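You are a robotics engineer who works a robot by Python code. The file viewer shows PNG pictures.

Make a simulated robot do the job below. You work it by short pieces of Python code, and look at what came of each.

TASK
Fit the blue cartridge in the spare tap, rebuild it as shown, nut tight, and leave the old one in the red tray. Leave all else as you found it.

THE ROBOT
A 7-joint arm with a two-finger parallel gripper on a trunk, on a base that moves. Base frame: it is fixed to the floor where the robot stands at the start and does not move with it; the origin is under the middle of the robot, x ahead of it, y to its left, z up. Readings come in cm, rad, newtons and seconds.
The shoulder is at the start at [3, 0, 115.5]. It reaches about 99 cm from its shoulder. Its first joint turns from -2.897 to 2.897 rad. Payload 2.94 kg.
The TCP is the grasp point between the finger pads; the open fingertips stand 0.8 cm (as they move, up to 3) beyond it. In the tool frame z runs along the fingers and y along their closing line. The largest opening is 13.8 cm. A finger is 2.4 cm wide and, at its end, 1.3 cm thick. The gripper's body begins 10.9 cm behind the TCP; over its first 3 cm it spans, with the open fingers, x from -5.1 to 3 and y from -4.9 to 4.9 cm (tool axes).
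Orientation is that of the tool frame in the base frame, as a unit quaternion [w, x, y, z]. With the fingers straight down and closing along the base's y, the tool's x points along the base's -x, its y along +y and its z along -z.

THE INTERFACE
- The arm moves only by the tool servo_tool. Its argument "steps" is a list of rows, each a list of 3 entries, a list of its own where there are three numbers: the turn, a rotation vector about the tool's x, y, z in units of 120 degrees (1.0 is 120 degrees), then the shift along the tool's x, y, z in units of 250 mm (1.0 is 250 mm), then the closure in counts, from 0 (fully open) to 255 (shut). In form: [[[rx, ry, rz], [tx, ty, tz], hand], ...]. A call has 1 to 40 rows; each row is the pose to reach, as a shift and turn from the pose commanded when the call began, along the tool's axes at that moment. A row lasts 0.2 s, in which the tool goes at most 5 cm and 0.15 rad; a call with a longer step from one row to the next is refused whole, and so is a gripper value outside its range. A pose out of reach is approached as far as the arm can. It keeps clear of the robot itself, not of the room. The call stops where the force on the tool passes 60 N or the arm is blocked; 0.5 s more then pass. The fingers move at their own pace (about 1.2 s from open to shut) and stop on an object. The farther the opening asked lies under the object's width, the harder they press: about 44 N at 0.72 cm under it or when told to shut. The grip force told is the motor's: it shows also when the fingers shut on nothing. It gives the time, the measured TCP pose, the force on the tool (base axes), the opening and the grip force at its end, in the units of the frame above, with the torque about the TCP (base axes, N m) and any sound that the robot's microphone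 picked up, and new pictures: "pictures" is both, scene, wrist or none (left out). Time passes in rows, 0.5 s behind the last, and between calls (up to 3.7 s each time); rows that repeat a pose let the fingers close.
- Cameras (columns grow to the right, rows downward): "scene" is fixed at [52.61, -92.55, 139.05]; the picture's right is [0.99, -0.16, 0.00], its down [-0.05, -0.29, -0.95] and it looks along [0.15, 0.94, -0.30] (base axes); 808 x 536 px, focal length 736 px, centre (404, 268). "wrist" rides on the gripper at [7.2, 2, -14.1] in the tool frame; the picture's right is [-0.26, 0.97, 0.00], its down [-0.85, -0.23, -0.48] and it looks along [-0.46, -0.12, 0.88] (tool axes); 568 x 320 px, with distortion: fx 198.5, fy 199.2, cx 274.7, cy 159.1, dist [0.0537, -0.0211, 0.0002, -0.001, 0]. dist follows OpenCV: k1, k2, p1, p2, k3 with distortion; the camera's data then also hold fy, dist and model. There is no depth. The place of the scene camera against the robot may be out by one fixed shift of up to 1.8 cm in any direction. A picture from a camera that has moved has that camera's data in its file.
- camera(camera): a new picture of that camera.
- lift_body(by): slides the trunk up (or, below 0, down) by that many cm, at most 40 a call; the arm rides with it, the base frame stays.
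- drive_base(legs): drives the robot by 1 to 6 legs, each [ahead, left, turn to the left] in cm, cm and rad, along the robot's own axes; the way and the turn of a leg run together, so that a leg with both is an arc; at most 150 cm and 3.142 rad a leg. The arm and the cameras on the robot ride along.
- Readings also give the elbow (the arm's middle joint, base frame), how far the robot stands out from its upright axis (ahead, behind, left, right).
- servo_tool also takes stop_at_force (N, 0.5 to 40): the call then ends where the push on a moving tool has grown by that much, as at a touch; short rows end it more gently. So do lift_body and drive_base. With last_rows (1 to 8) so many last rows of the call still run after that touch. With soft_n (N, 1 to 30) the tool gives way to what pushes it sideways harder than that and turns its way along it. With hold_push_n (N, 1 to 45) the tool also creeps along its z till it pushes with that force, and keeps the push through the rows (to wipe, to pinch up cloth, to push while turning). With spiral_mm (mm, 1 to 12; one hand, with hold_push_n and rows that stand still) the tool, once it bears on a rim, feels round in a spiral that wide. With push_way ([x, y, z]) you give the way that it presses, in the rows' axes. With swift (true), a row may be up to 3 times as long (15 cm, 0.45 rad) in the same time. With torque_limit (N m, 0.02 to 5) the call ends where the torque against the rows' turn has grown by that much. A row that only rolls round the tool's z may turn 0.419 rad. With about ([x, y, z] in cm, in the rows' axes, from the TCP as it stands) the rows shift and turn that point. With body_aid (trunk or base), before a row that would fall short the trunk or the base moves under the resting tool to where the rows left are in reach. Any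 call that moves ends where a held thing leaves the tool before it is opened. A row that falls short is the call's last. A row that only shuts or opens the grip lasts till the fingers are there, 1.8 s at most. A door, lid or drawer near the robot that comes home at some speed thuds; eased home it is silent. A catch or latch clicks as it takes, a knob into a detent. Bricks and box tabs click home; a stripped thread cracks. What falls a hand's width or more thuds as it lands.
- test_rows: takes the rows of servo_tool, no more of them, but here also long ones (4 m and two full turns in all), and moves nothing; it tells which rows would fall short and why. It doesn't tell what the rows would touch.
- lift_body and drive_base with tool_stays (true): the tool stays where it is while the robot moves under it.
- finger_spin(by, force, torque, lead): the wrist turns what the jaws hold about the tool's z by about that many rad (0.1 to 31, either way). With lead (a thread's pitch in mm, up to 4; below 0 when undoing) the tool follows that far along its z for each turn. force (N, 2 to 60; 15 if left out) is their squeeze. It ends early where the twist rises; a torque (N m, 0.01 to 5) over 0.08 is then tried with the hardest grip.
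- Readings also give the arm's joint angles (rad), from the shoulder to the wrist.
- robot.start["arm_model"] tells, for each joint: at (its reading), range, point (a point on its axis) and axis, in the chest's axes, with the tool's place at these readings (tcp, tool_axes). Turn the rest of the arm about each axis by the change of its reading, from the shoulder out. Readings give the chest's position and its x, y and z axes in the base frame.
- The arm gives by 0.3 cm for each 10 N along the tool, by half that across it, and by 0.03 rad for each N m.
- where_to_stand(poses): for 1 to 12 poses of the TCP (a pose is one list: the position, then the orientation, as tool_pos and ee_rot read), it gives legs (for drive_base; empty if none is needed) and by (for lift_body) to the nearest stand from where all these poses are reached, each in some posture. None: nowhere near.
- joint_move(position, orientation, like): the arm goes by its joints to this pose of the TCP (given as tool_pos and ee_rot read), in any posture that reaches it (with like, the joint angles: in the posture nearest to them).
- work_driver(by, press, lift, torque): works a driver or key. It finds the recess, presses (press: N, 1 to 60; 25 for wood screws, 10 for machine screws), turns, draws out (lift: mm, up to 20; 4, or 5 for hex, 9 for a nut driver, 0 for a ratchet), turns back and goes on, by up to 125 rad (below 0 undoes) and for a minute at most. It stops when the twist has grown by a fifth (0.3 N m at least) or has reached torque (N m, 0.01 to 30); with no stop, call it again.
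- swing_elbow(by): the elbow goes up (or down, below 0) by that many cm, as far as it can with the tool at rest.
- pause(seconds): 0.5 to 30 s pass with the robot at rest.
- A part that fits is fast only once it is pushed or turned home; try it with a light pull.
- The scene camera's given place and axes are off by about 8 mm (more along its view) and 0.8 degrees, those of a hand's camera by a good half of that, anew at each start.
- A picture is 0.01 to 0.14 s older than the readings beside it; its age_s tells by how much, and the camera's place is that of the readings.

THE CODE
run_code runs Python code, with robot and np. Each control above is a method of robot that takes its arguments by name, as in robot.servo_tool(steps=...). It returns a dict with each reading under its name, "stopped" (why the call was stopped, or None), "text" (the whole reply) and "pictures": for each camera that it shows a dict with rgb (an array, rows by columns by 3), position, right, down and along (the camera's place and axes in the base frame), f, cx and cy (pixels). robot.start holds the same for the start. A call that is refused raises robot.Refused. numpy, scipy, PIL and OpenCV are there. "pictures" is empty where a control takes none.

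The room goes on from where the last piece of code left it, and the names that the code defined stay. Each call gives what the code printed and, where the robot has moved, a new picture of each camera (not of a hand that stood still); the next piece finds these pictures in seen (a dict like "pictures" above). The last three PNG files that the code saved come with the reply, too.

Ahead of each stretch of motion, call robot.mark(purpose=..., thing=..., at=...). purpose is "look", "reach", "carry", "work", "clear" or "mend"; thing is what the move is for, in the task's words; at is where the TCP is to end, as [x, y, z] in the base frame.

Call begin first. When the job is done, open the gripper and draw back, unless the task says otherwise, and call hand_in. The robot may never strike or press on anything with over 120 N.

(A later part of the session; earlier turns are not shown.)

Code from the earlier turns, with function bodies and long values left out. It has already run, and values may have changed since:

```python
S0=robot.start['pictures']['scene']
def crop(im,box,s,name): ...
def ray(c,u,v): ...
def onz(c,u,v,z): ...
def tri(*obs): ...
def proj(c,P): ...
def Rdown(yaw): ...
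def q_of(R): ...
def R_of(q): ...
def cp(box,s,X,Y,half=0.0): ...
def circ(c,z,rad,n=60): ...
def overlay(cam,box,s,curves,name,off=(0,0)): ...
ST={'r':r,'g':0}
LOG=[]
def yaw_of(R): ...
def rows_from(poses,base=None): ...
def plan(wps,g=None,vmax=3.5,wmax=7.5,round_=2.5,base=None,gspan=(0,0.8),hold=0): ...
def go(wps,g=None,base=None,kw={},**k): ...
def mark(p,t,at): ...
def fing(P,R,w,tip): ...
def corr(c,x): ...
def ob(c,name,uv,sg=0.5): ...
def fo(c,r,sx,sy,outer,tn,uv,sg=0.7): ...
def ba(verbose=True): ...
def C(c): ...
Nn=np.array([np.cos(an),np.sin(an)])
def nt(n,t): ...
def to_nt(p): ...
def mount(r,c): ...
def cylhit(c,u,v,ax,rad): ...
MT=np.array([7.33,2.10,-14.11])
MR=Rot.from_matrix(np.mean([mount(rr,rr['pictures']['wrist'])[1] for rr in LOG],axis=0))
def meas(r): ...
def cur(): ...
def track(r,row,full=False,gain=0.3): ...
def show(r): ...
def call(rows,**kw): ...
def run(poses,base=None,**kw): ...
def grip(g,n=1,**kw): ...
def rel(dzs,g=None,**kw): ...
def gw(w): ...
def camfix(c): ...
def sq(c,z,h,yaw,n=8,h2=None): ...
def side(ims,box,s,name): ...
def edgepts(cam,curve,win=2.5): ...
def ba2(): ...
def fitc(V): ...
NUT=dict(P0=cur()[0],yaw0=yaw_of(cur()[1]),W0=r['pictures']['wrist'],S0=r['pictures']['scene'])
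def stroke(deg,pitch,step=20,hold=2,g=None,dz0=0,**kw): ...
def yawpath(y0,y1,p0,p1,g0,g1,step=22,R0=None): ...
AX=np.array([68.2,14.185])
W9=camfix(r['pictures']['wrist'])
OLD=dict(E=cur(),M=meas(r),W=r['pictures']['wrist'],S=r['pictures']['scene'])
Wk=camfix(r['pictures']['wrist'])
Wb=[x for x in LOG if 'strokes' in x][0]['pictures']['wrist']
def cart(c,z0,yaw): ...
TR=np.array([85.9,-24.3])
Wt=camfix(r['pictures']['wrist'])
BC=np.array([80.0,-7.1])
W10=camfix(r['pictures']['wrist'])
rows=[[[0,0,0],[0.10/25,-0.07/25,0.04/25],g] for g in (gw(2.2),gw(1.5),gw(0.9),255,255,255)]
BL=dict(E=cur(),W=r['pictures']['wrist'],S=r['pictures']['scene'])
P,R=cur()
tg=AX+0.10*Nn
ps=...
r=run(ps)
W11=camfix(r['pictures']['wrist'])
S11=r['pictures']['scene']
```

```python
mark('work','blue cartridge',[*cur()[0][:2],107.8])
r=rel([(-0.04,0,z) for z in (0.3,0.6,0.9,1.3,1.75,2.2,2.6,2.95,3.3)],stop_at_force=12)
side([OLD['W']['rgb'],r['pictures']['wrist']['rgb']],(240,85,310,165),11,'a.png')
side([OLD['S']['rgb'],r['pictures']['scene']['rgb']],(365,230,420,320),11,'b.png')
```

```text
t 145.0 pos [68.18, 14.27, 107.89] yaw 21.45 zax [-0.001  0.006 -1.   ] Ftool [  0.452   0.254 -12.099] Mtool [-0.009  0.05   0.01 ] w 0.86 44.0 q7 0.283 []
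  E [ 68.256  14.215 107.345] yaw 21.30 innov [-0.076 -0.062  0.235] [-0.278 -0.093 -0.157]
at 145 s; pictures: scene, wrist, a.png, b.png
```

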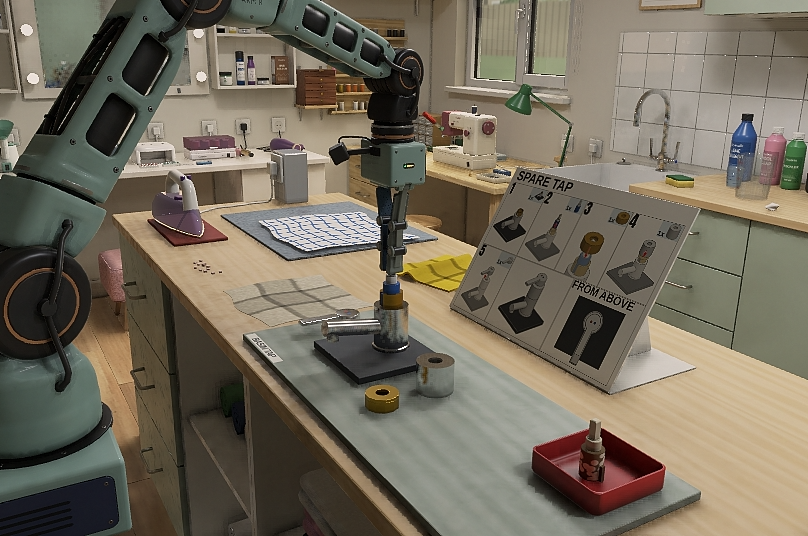

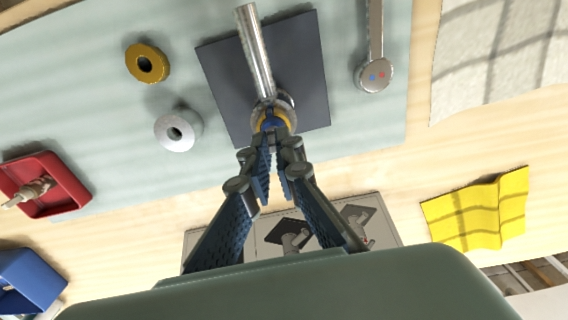

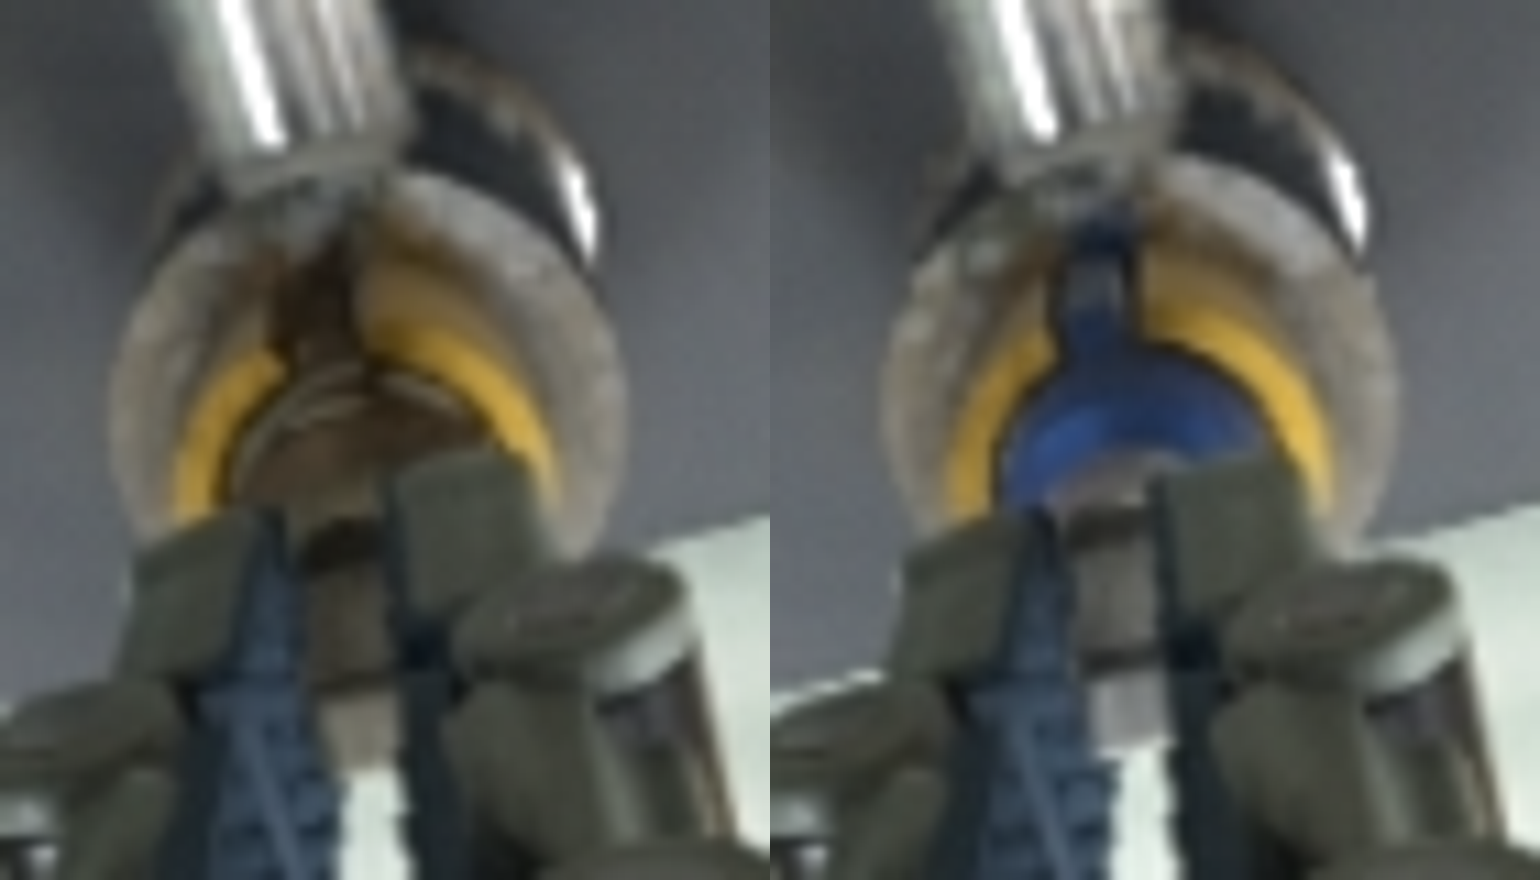

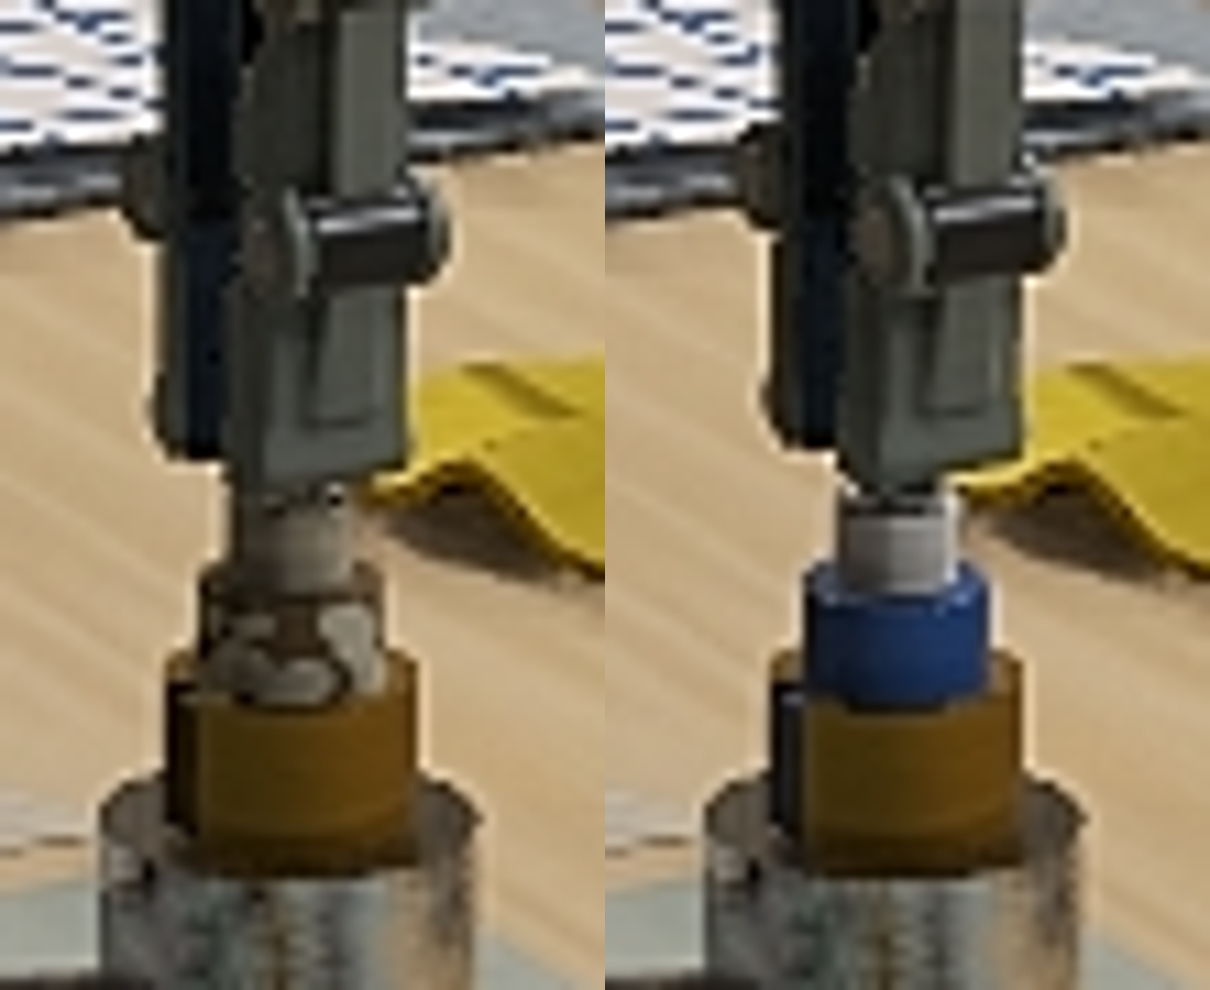

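```python
Sa=r['pictures']['scene'];za=meas(r)[0]
r=rel([0.15,0.3,0.3,0.3])
print(za,meas(r)[0])
side([OLD['S']['rgb'],Sa['rgb'],r['pictures']['scene']['rgb']],(372,262,412,312),15,'b.png')
```

```text
t 145.9 pos [68.19, 14.26, 107.89] yaw 21.32 zax [-0.001  0.008 -1.   ] Ftool [  0.958   0.094 -17.701] Mtool [-0.001  0.139 -0.009] w 0.86 43.9 q7 0.281 ['mean force: [-0.73, -0.12, 16.79]']
  E [ 68.245  14.201 107.14 ] yaw 21.31 innov [-0.037 -0.05   0.318] [-0.283 -0.079 -0.044]
[ 68.195  14.172 107.872] [ 68.208  14.163 107.866]
at 146 s; pictures: scene, wrist, b.png
```

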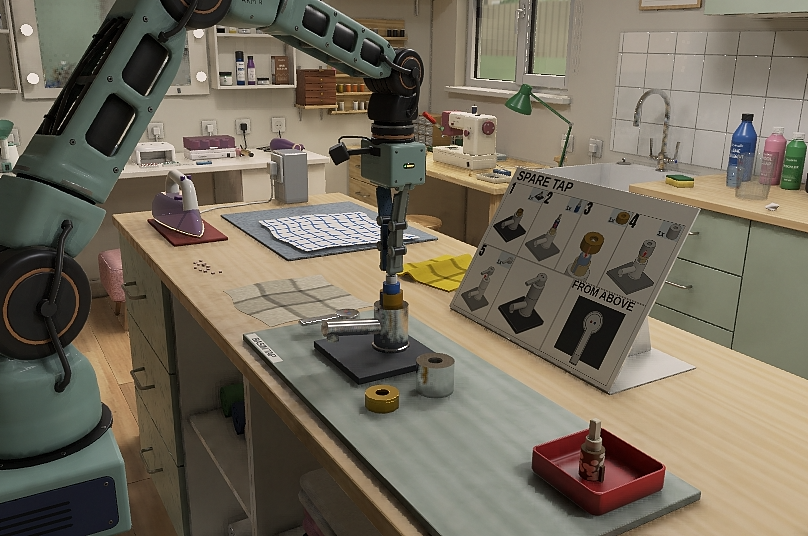

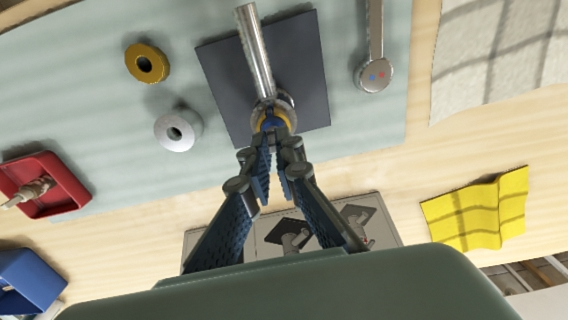

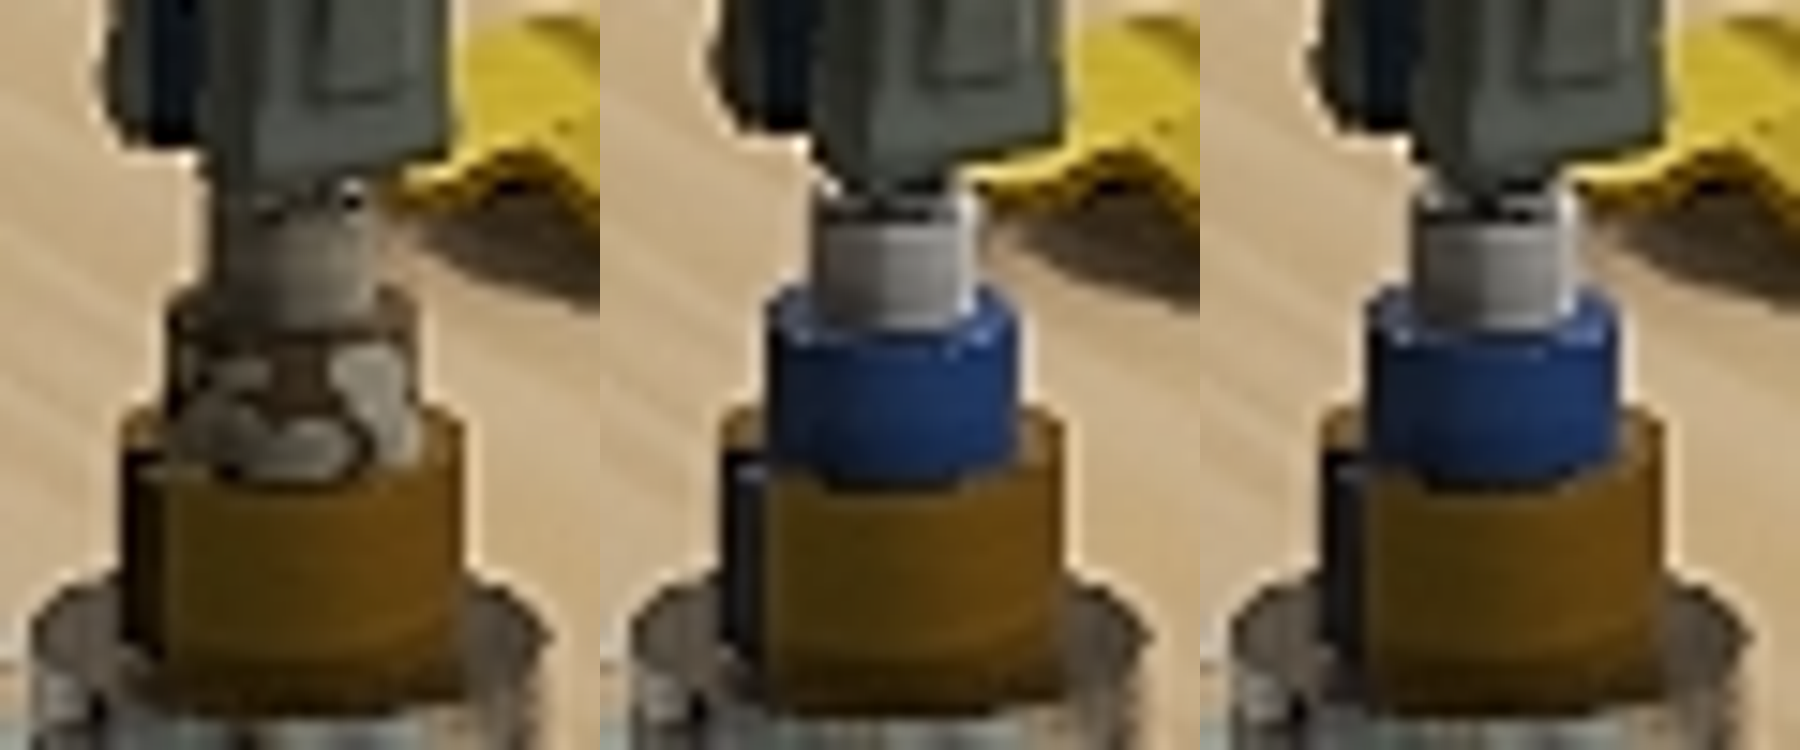

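```python
ST['E']=(np.array([68.26,14.215,106.98]),Rdown(21.3))
mark('clear','blue cartridge',[*AX,111])
r=call([[[0,0,0],[0,0,-0.5/25],255],[[0,0,0],[0,0,-0.85/25],255],[[0,0,0],[0,0,-0.85/25],gw(3.0)]])
Wp=dict(NUT['Wpark']);
P,R=cur()
pk=NUT['park']
mark('reach','nut',[*pk[:2],94.35])
r=go([([P[0],P[1],112.2],21),([*pk[:2],111],24),([*pk[:2],94.35],24)],g=gw(6.4),round_=2.2,gspan=(0.1,0.55))
W12=camfix(r['pictures']['wrist'])
side([NUT['Wpark']['rgb'],W12['rgb']],(235,105,315,185),10,'a.png')
```

```text
t 147.0 pos [68.31, 14.22, 107.84] yaw 21.32 zax [-0.005  0.005 -1.   ] Ftool [-0.59   0.415 -0.199] Mtool [0.009 0.004 0.   ] w 2.99 0.1 q7 0.281 []
  E [ 68.267  14.205 107.826] yaw 21.32 innov [ 0.024 -0.033 -0.015] [-0.396  0.123 -0.058]
t 150.1 pos [64.31, -2.98, 94.33] yaw 23.79 zax [ 0.    -0.002 -1.   ] Ftool [0.183 0.082 0.7  ] Mtool [ 0.003 -0.032 -0.01 ] w 6.31 0.0 q7 -0.047 []
  E [64.456 -3.046 94.356] yaw 23.93 innov [-0.065 -0.065  0.019] [0.024 0.03  0.219]
at 150 s; pictures: scene, wrist, a.png
```

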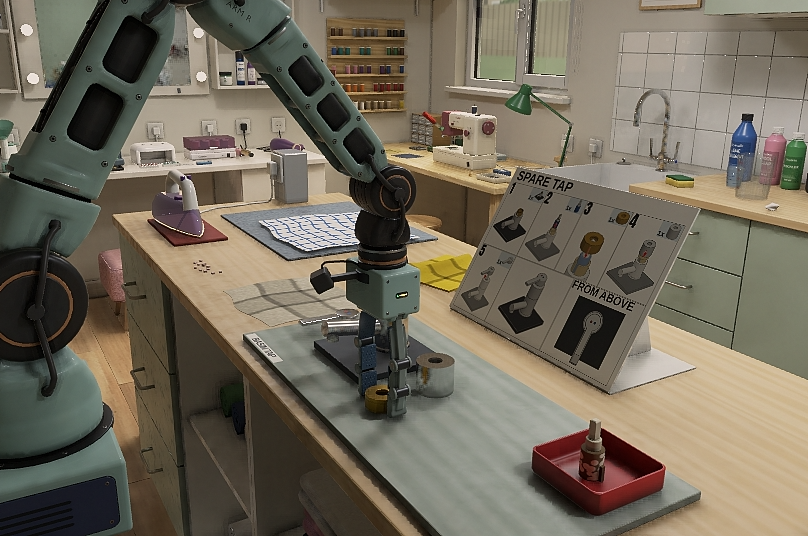

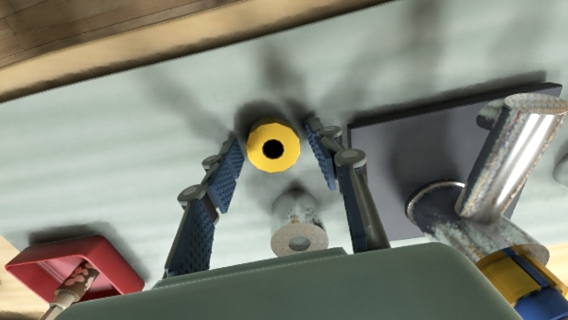

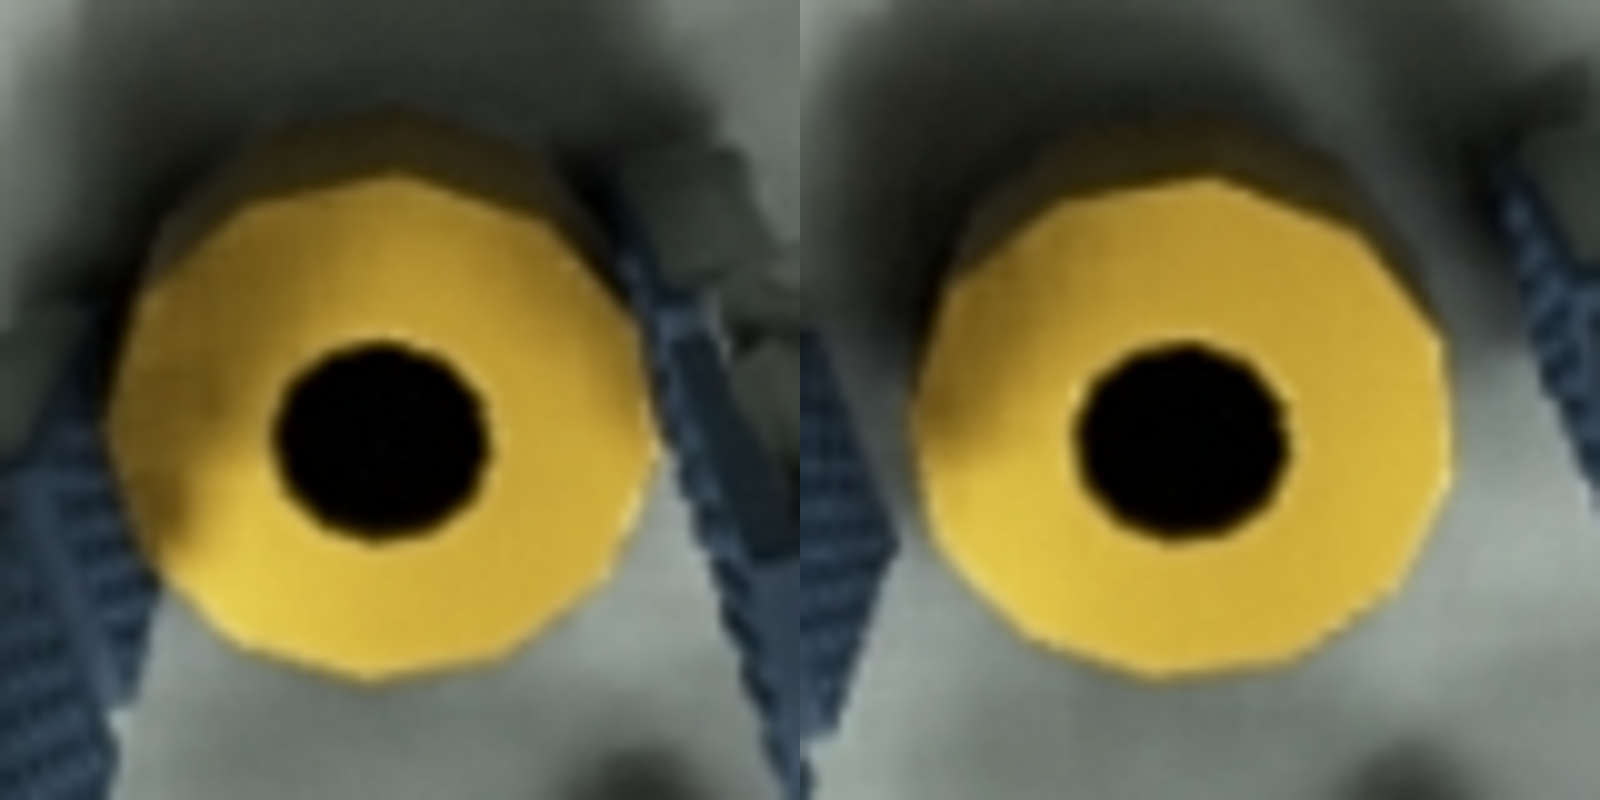

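```python
def toolcam(c):
    d=dict(c);d['position']=MT.copy();d['right'],d['down'],d['along']=MR.as_matrix().T
    return C(d)
def nutfit(c,box,s,XYs,ztool):
    V=np.array([onz(toolcam(c),*cp(box,s,*XY),ztool)[:2] for XY in XYs]);cc,rad=fitc(V)
    a=np.arctan2(*(V-cc).T[::-1]);ph=np.degrees(np.angle(np.exp(12j*a).sum()))/12
    return cc,rad,ph%30
pts=[(415,178),(558,233),(642,342),(651,480),(595,595),(492,662),(355,682),(228,638),(140,545),(114,415),(151,290),(262,203)]
for z in (1.0,1.2,1.4): print(z,nutfit(W12,(235,105),10,pts,z))
pts0=[(398,175),(548,218),(636,325),(657,455),(605,578),(505,657),(372,683),(242,645),(145,555),(108,428),(143,302),(247,207)]
for z in (1.0,1.2): print(z,nutfit(W12,(235,105),10,pts0,z))
```

```text
1.0 (array([0.037, 0.045]), np.float64(2.3399569343409126), np.float64(21.62763882805462))
1.2 (array([-0.055,  0.019]), np.float64(2.3707517462435512), np.float64(21.627638828054614))
1.4 (array([-0.148, -0.007]), np.float64(2.401546558146188), np.float64(21.627638828054618))
1.0 (array([0.056, 0.046]), np.float64(2.3506421401368804), np.float64(18.033525251727788))
1.2 (array([-0.036,  0.02 ]), np.float64(2.3815775738166973), np.float64(18.033525251727788))
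at 150 s; pictures: none, as the robot has not moved
```

```python
rows=[[[0,0,6.6*f/120],[-0.12*f/25,0,0],g] for f,g in ((0.5,gw(5.9)),(1,gw(5.4)),(1,gw(4.9)),(1,255),(1,255))]
r=call(rows)
NUT['W2']=r['pictures']['wrist']
P,R=cur();y=yaw_of(R)
mark('carry','nut',[*AX,105.4])
ps=plan([([P[0],P[1],103],y+25),([*nt(62,-21),113.0],120),([*AX,113.0],186),([*AX,110.9],186)],round_=3,vmax=2.4,wmax=8.4,hold=1)
print(len(ps),robot.test_rows(steps=rows_from(ps))['text'])
r=run(ps)
W13=camfix(r['pictures']['wrist']);S13=r['pictures']['scene']
side([NUT['W2']['rgb'],W13['rgb']],(235,95,315,185),10,'a.png')
crop(S13['rgb'],(360,215,425,320),10,'b.png')
```

```text
t 151.9 pos [64.67, -3.02, 94.45] yaw 17.14 zax [ 0.002  0.    -1.   ] Ftool [ 0.16   0.154 -0.9  ] Mtool [-0.067 -0.021 -0.01 ] w 4.6 42.9 q7 0.054 ['mean force: [0.23, 0.31, 0.12]']
  E [64.555 -3.022 94.386] yaw 17.27 innov [-0.033 -0.079  0.1  ] [-0.008 -0.095  0.227]
25 every row is in reach
t 157.4 pos [68.21, 14.19, 110.92] yaw -173.93 zax [-0.002 -0.002 -1.   ] Ftool [-0.095  0.894  0.302] Mtool [-0.01  -0.001 -0.02 ] w 4.6 42.7 q7 -2.428 []
  E [ 68.181  14.21  110.909] yaw -173.97 innov [-0.062  0.082  0.029] [-0.136 -0.105 -0.088]
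at 157 s; pictures: scene, wrist, a.png, b.png
```

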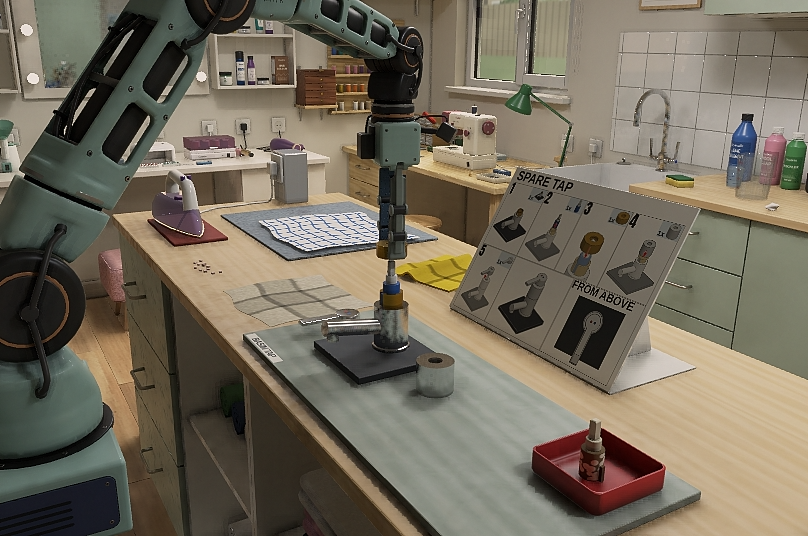

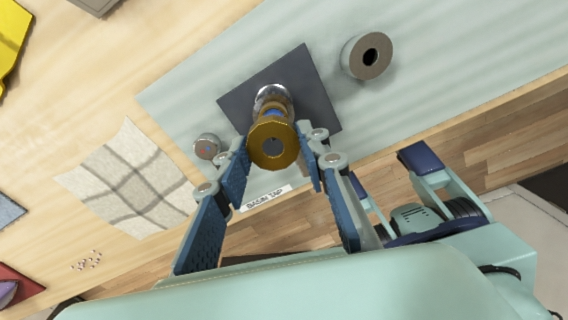

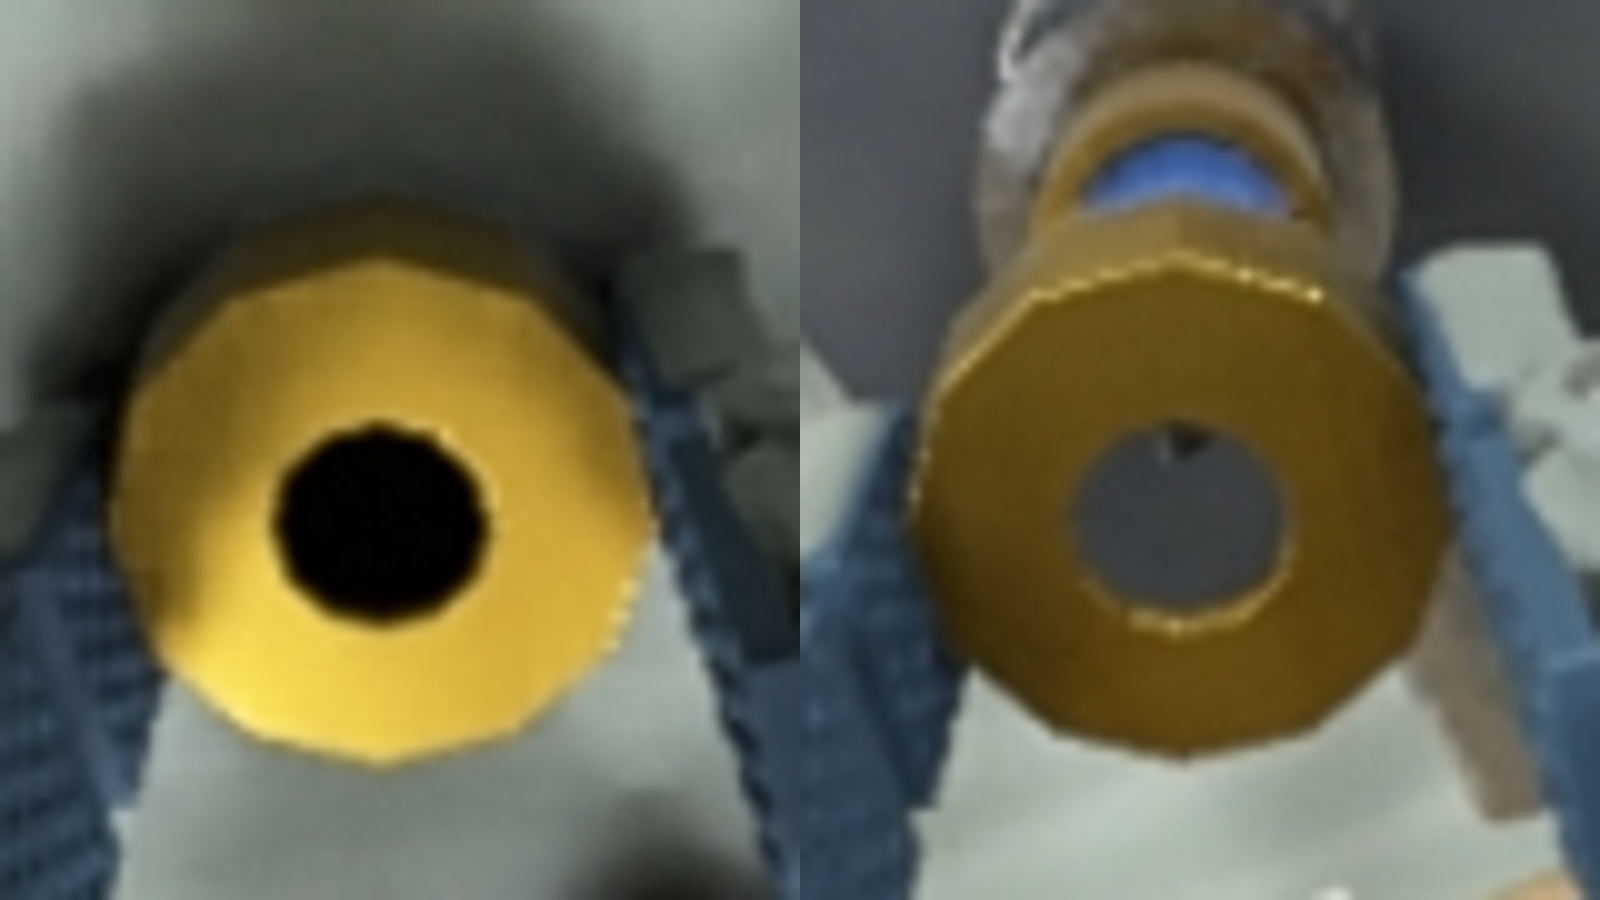

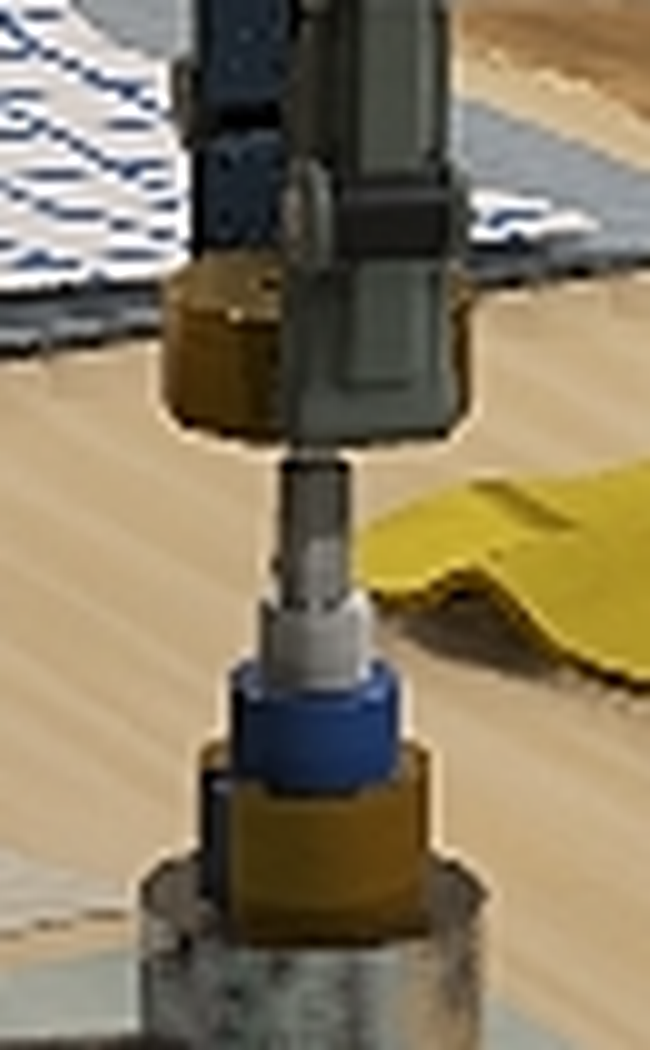

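```python
mark('work','nut',[*AX,105.3])
r=rel([0.6,1.6,2.6,3.5,4.2,4.7,5.1,5.4,5.7,6.0],stop_at_force=5)
side([NUT['Wfree']['rgb'],r['pictures']['wrist']['rgb']],(235,95,315,185),10,'a.png')
side([[x for x in LOG if 'strokes' in x][0]['pictures']['scene']['rgb'],r['pictures']['scene']['rgb']],(360,250,425,330),10,'b.png')
```

```text
t 160.8 pos [68.17, 14.12, 105.4] yaw -173.93 zax [-0.002 -0.002 -1.   ] Ftool [ 0.919  0.803 -0.8  ] Mtool [ 0.054  0.056 -0.01 ] w 4.6 42.7 q7 -2.41 ["stopped in row 10: the force on the tool changed by as much as was asked; the commanded pose now lies on the row's line, as far along as the tool got"]
  E [ 68.151  14.212 105.356] yaw -173.97 innov [-0.092  0.022  0.447] [-0.082 -0.091 -0.003]
at 161 s; pictures: scene, wrist, a.png, b.png
```

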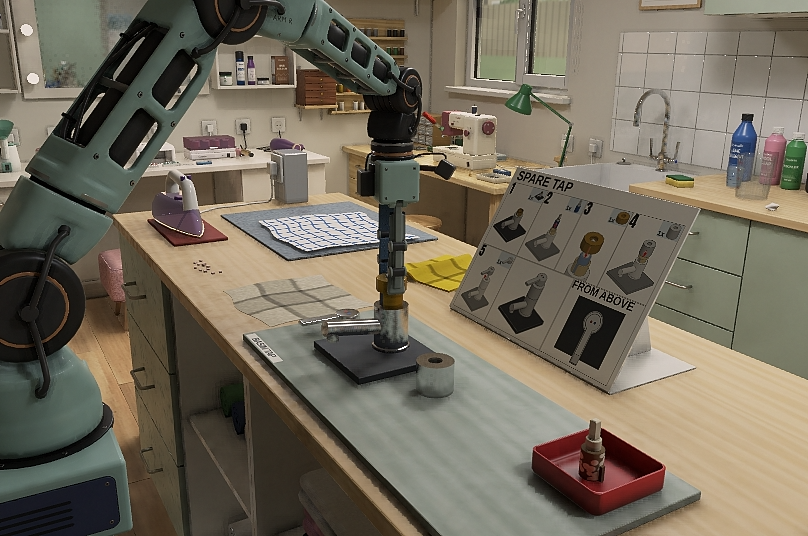

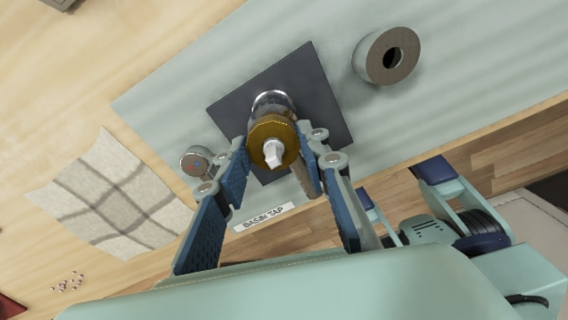

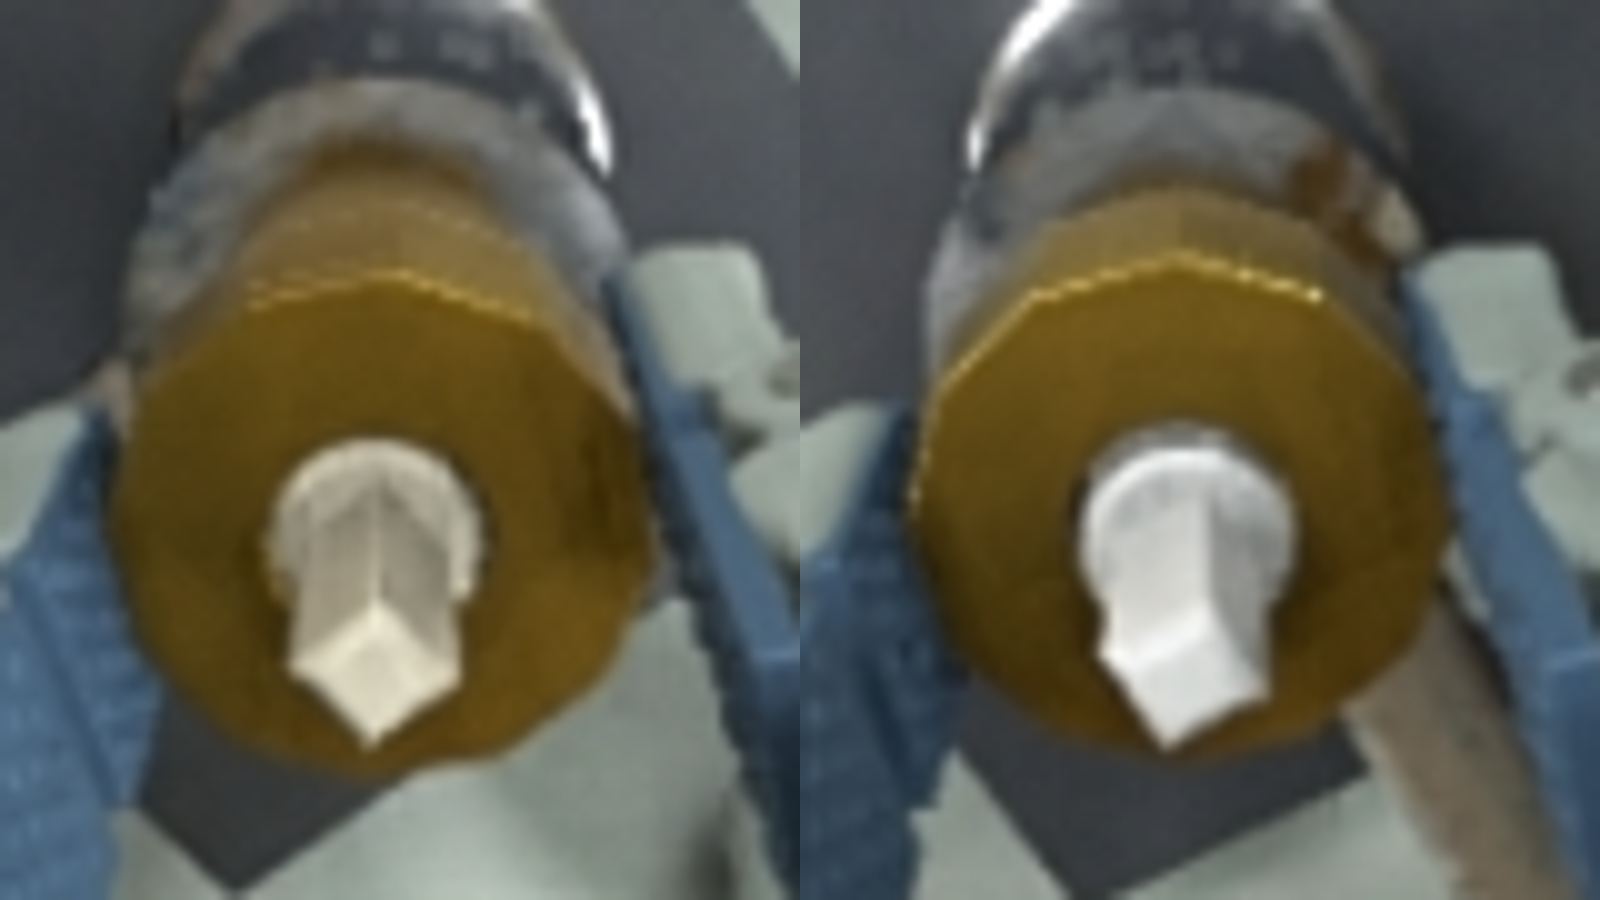

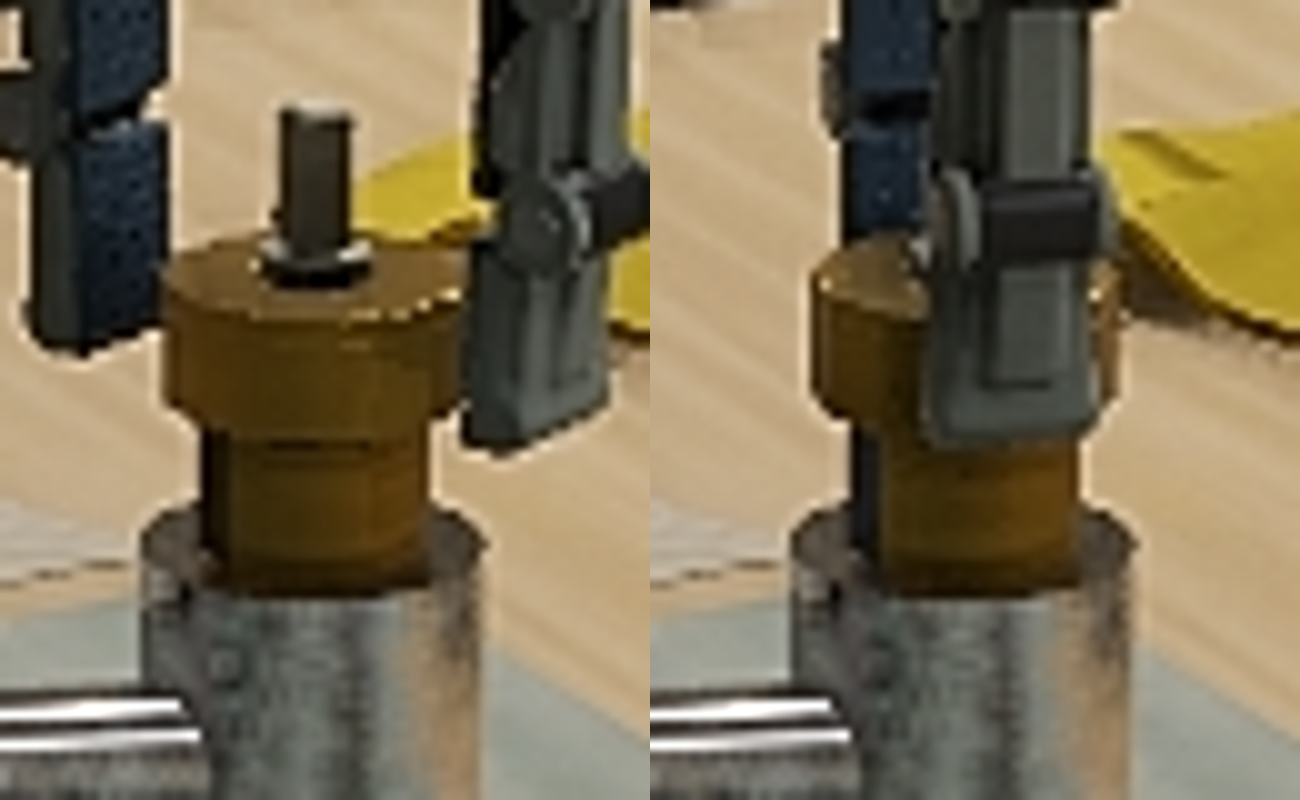

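```python
def screw(angles,pre=0.0,hold=2,**kw):
    rows=[(0,0,pre*min(1,(i+1)/2)+a/360*0.15,a) for i,a in enumerate(angles)];rows+=[rows[-1]]*hold
    return rel(rows,**kw)
mark('work','nut',[*AX,105.25])
ang=list(np.cumsum([0,3,6,9,12,15,18,20,20,20,20,20,20,20,20,20,20,18,13,6]));print(ang[-1])
r=screw(ang,pre=0.15,torque_limit=0.5)
ON=[300]
side([LOG[-2]['pictures']['wrist']['rgb'],r['pictures']['wrist']['rgb']],(235,95,315,185),10,'a.png')
side([[x for x in LOG if 'strokes' in x][0]['pictures']['scene']['rgb'],r['pictures']['scene']['rgb']],(360,250,425,330),10,'b.png')
```

```text
300
t 165.2 pos [68.24, 14.22, 105.2] yaw -114.08 zax [ 0.  0. -1.] Ftool [ 0.672  1.014 -4.3  ] Mtool [ 0.027 -0.012 -0.07 ] w 4.6 42.4 q7 2.361 ['mean force: [-0.04, -0.03, 4.02]']
  E [ 68.14   14.214 105.105] yaw -114.00 innov [-0.036  0.007  0.081] [-0.062  0.035  0.094]
at 165 s; pictures: scene, wrist, a.png, b.png
```

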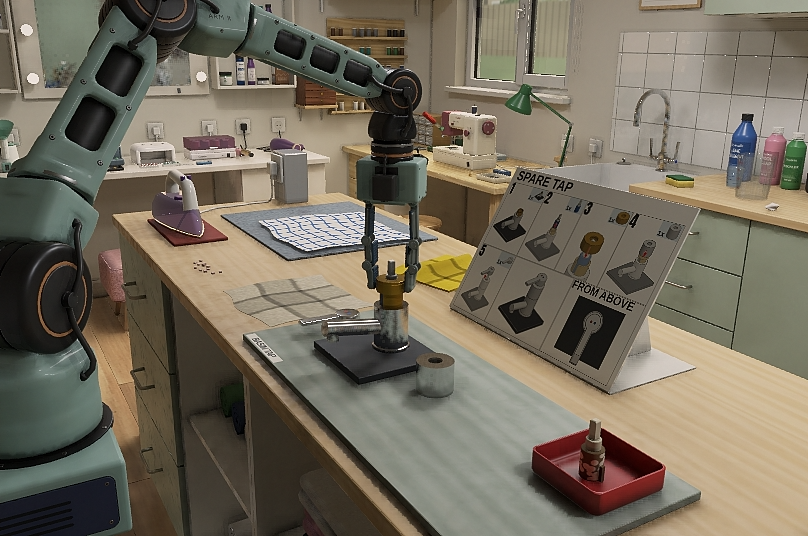

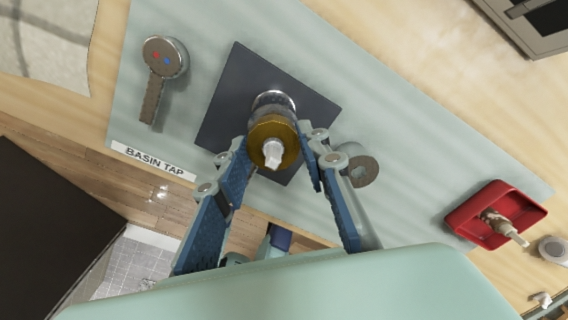

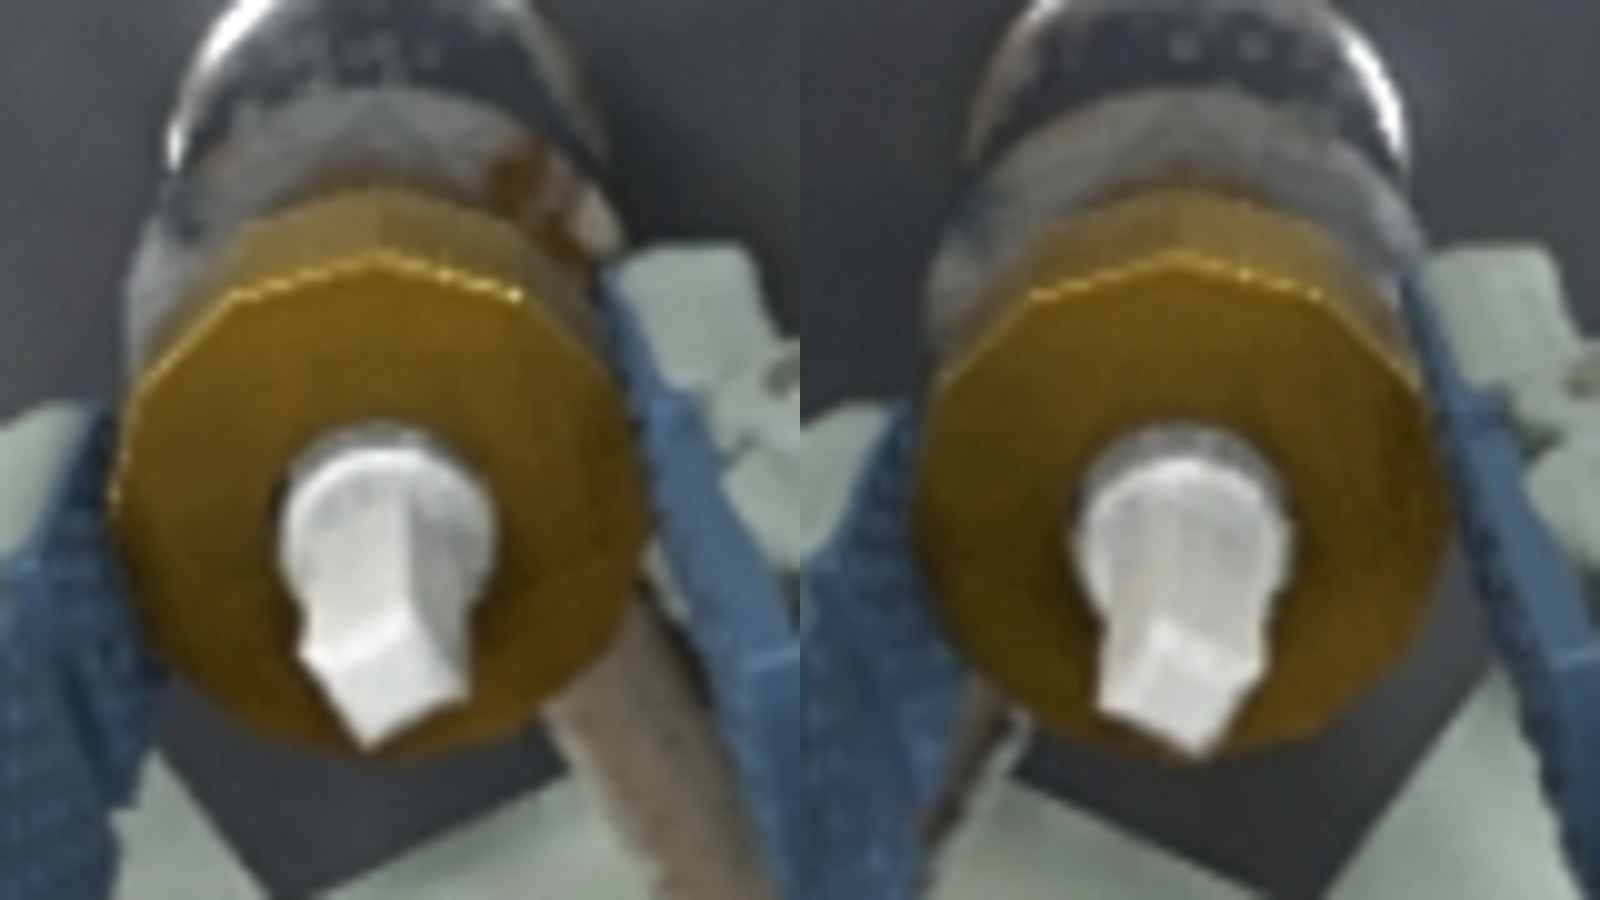

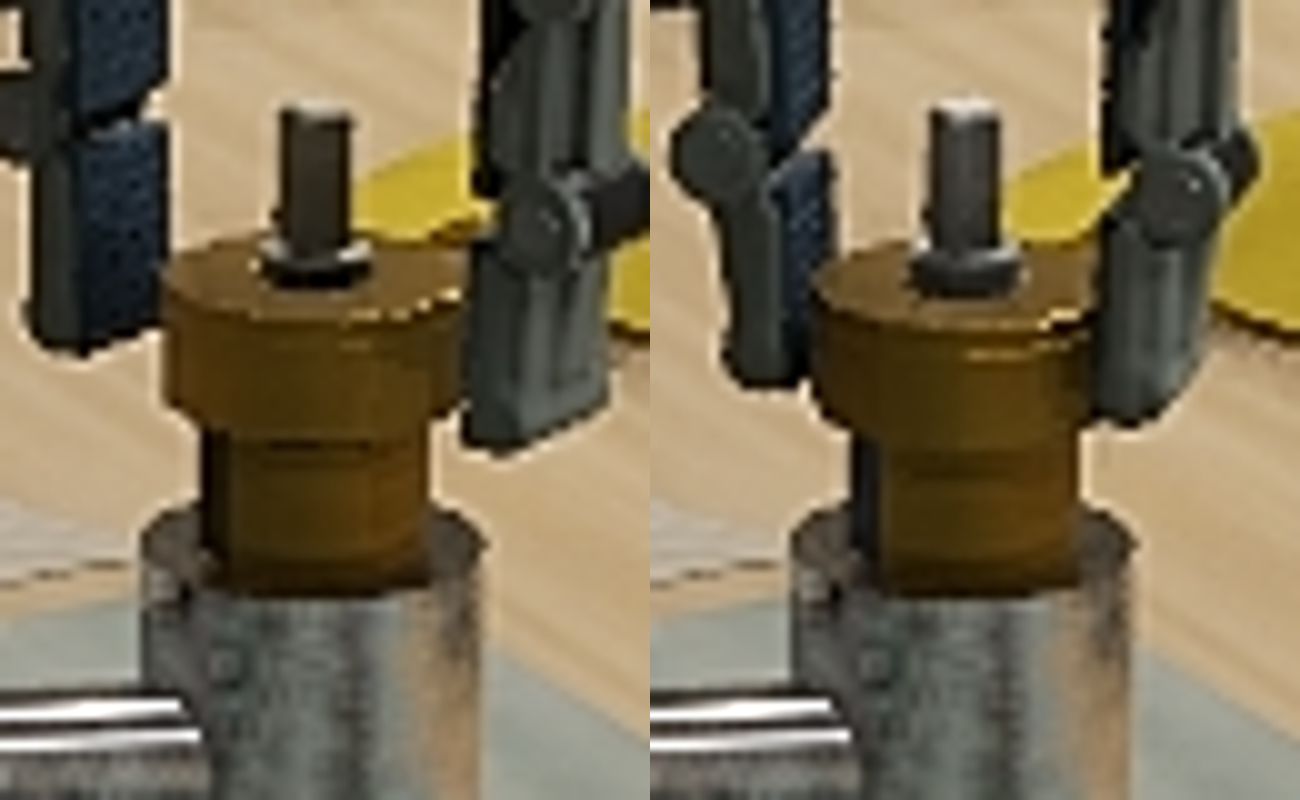

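```python
def regrip(deg,z=None):
    """open, wind back (ccw) by deg about the true axis, shut"""
    P,R=cur();y=yaw_of(R);p=np.array([*AX,P[2] if z is None else z])
    ps=[(P,R,gw(5.9))]
    for q,yy,g in yawpath(y,y+deg,P,p,gw(5.9),gw(5.9),step=22): ps.append((q,Rdown(yy),g))
    rows=[]
    for (q,Rr,g),a in zip(ps,[0]+[yy-y for _,yy,_ in yawpath(y,y+deg,P,p,0,0,step=22)]):
        t=R.inv().apply(q-P)/25
        rows.append([[0,0,-float(a)/120],[float(x) for x in t],int(g)])
    rows+=[[rows[-1][0],rows[-1][1],gw(5.4)],[rows[-1][0],rows[-1][1],255],[rows[-1][0],rows[-1][1],255]]
    return call(rows)
ang=list(np.cumsum([8,16]+[21]*12+[16,8]));print(ang[-1])
for k in range(2):
    mark('work','nut',[*AX,cur()[0][2]-0.12])
    r=regrip(300)
    if abs(r['gripper_width']-4.63)>0.08 or np.linalg.norm(r['wrist_force'])>10: print('check');break
    r=screw(ang,pre=0.03,hold=1,torque_limit=0.4)
    ON.append(300)
    if r['stopped']: break
side([NUT['W0']['rgb'],r['pictures']['wrist']['rgb']],(235,95,315,185),10,'a.png')
side([NUT['S0']['rgb'],r['pictures']['scene']['rgb']],(360,250,425,330),10,'b.png')
```

```text
300
t 170.8 pos [68.29, 14.28, 105.1] yaw -173.93 zax [ 0.    -0.002 -1.   ] Ftool [0.398 0.042 0.1  ] Mtool [ 0.011 -0.009 -0.02 ] w 4.66 43.0 q7 -2.398 ['mean force: [0.1, 0.02, 0.01]']
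  E [ 68.199  14.22  105.106] yaw -173.97 innov [-0.003  0.115  0.004] [-0.121  0.002 -0.114]
t 174.4 pos [68.28, 14.26, 104.8] yaw -113.83 zax [ 0.003  0.002 -1.   ] Ftool [ 2.336 -0.913 -2.494] Mtool [-0.28  -0.139 -0.011] w 4.66 42.9 q7 2.363 []
  E [ 68.191  14.214 104.901] yaw -113.92 innov [-0.026 -0.019 -0.167] [-0.119  0.317 -0.141]
t 179.8 pos [68.26, 14.33, 104.95] yaw -174.04 zax [-0.006 -0.    -1.   ] Ftool [ 0.657 -1.44   0.697] Mtool [0.069 0.208 0.01 ] w 4.66 43.7 q7 -2.391 ['mean force: [0.49, 1.91, 0.1]']
  E [ 68.196  14.22  104.915] yaw -173.95 innov [-0.012  0.116  0.046] [-0.008 -0.393  0.071]
t 183.4 pos [68.26, 14.21, 104.85] yaw -113.92 zax [ 0.002  0.001 -1.   ] Ftool [ 0.244 -1.422  0.299] Mtool [-0.004  0.188 -0.03 ] w 4.63 43.0 q7 2.358 []
  E [ 68.177  14.215 104.781] yaw -113.94 innov [-0.063 -0.014  0.071] [-0.069  0.125 -0.01 ]
at 183 s; pictures: scene, wrist, a.png, b.png
```

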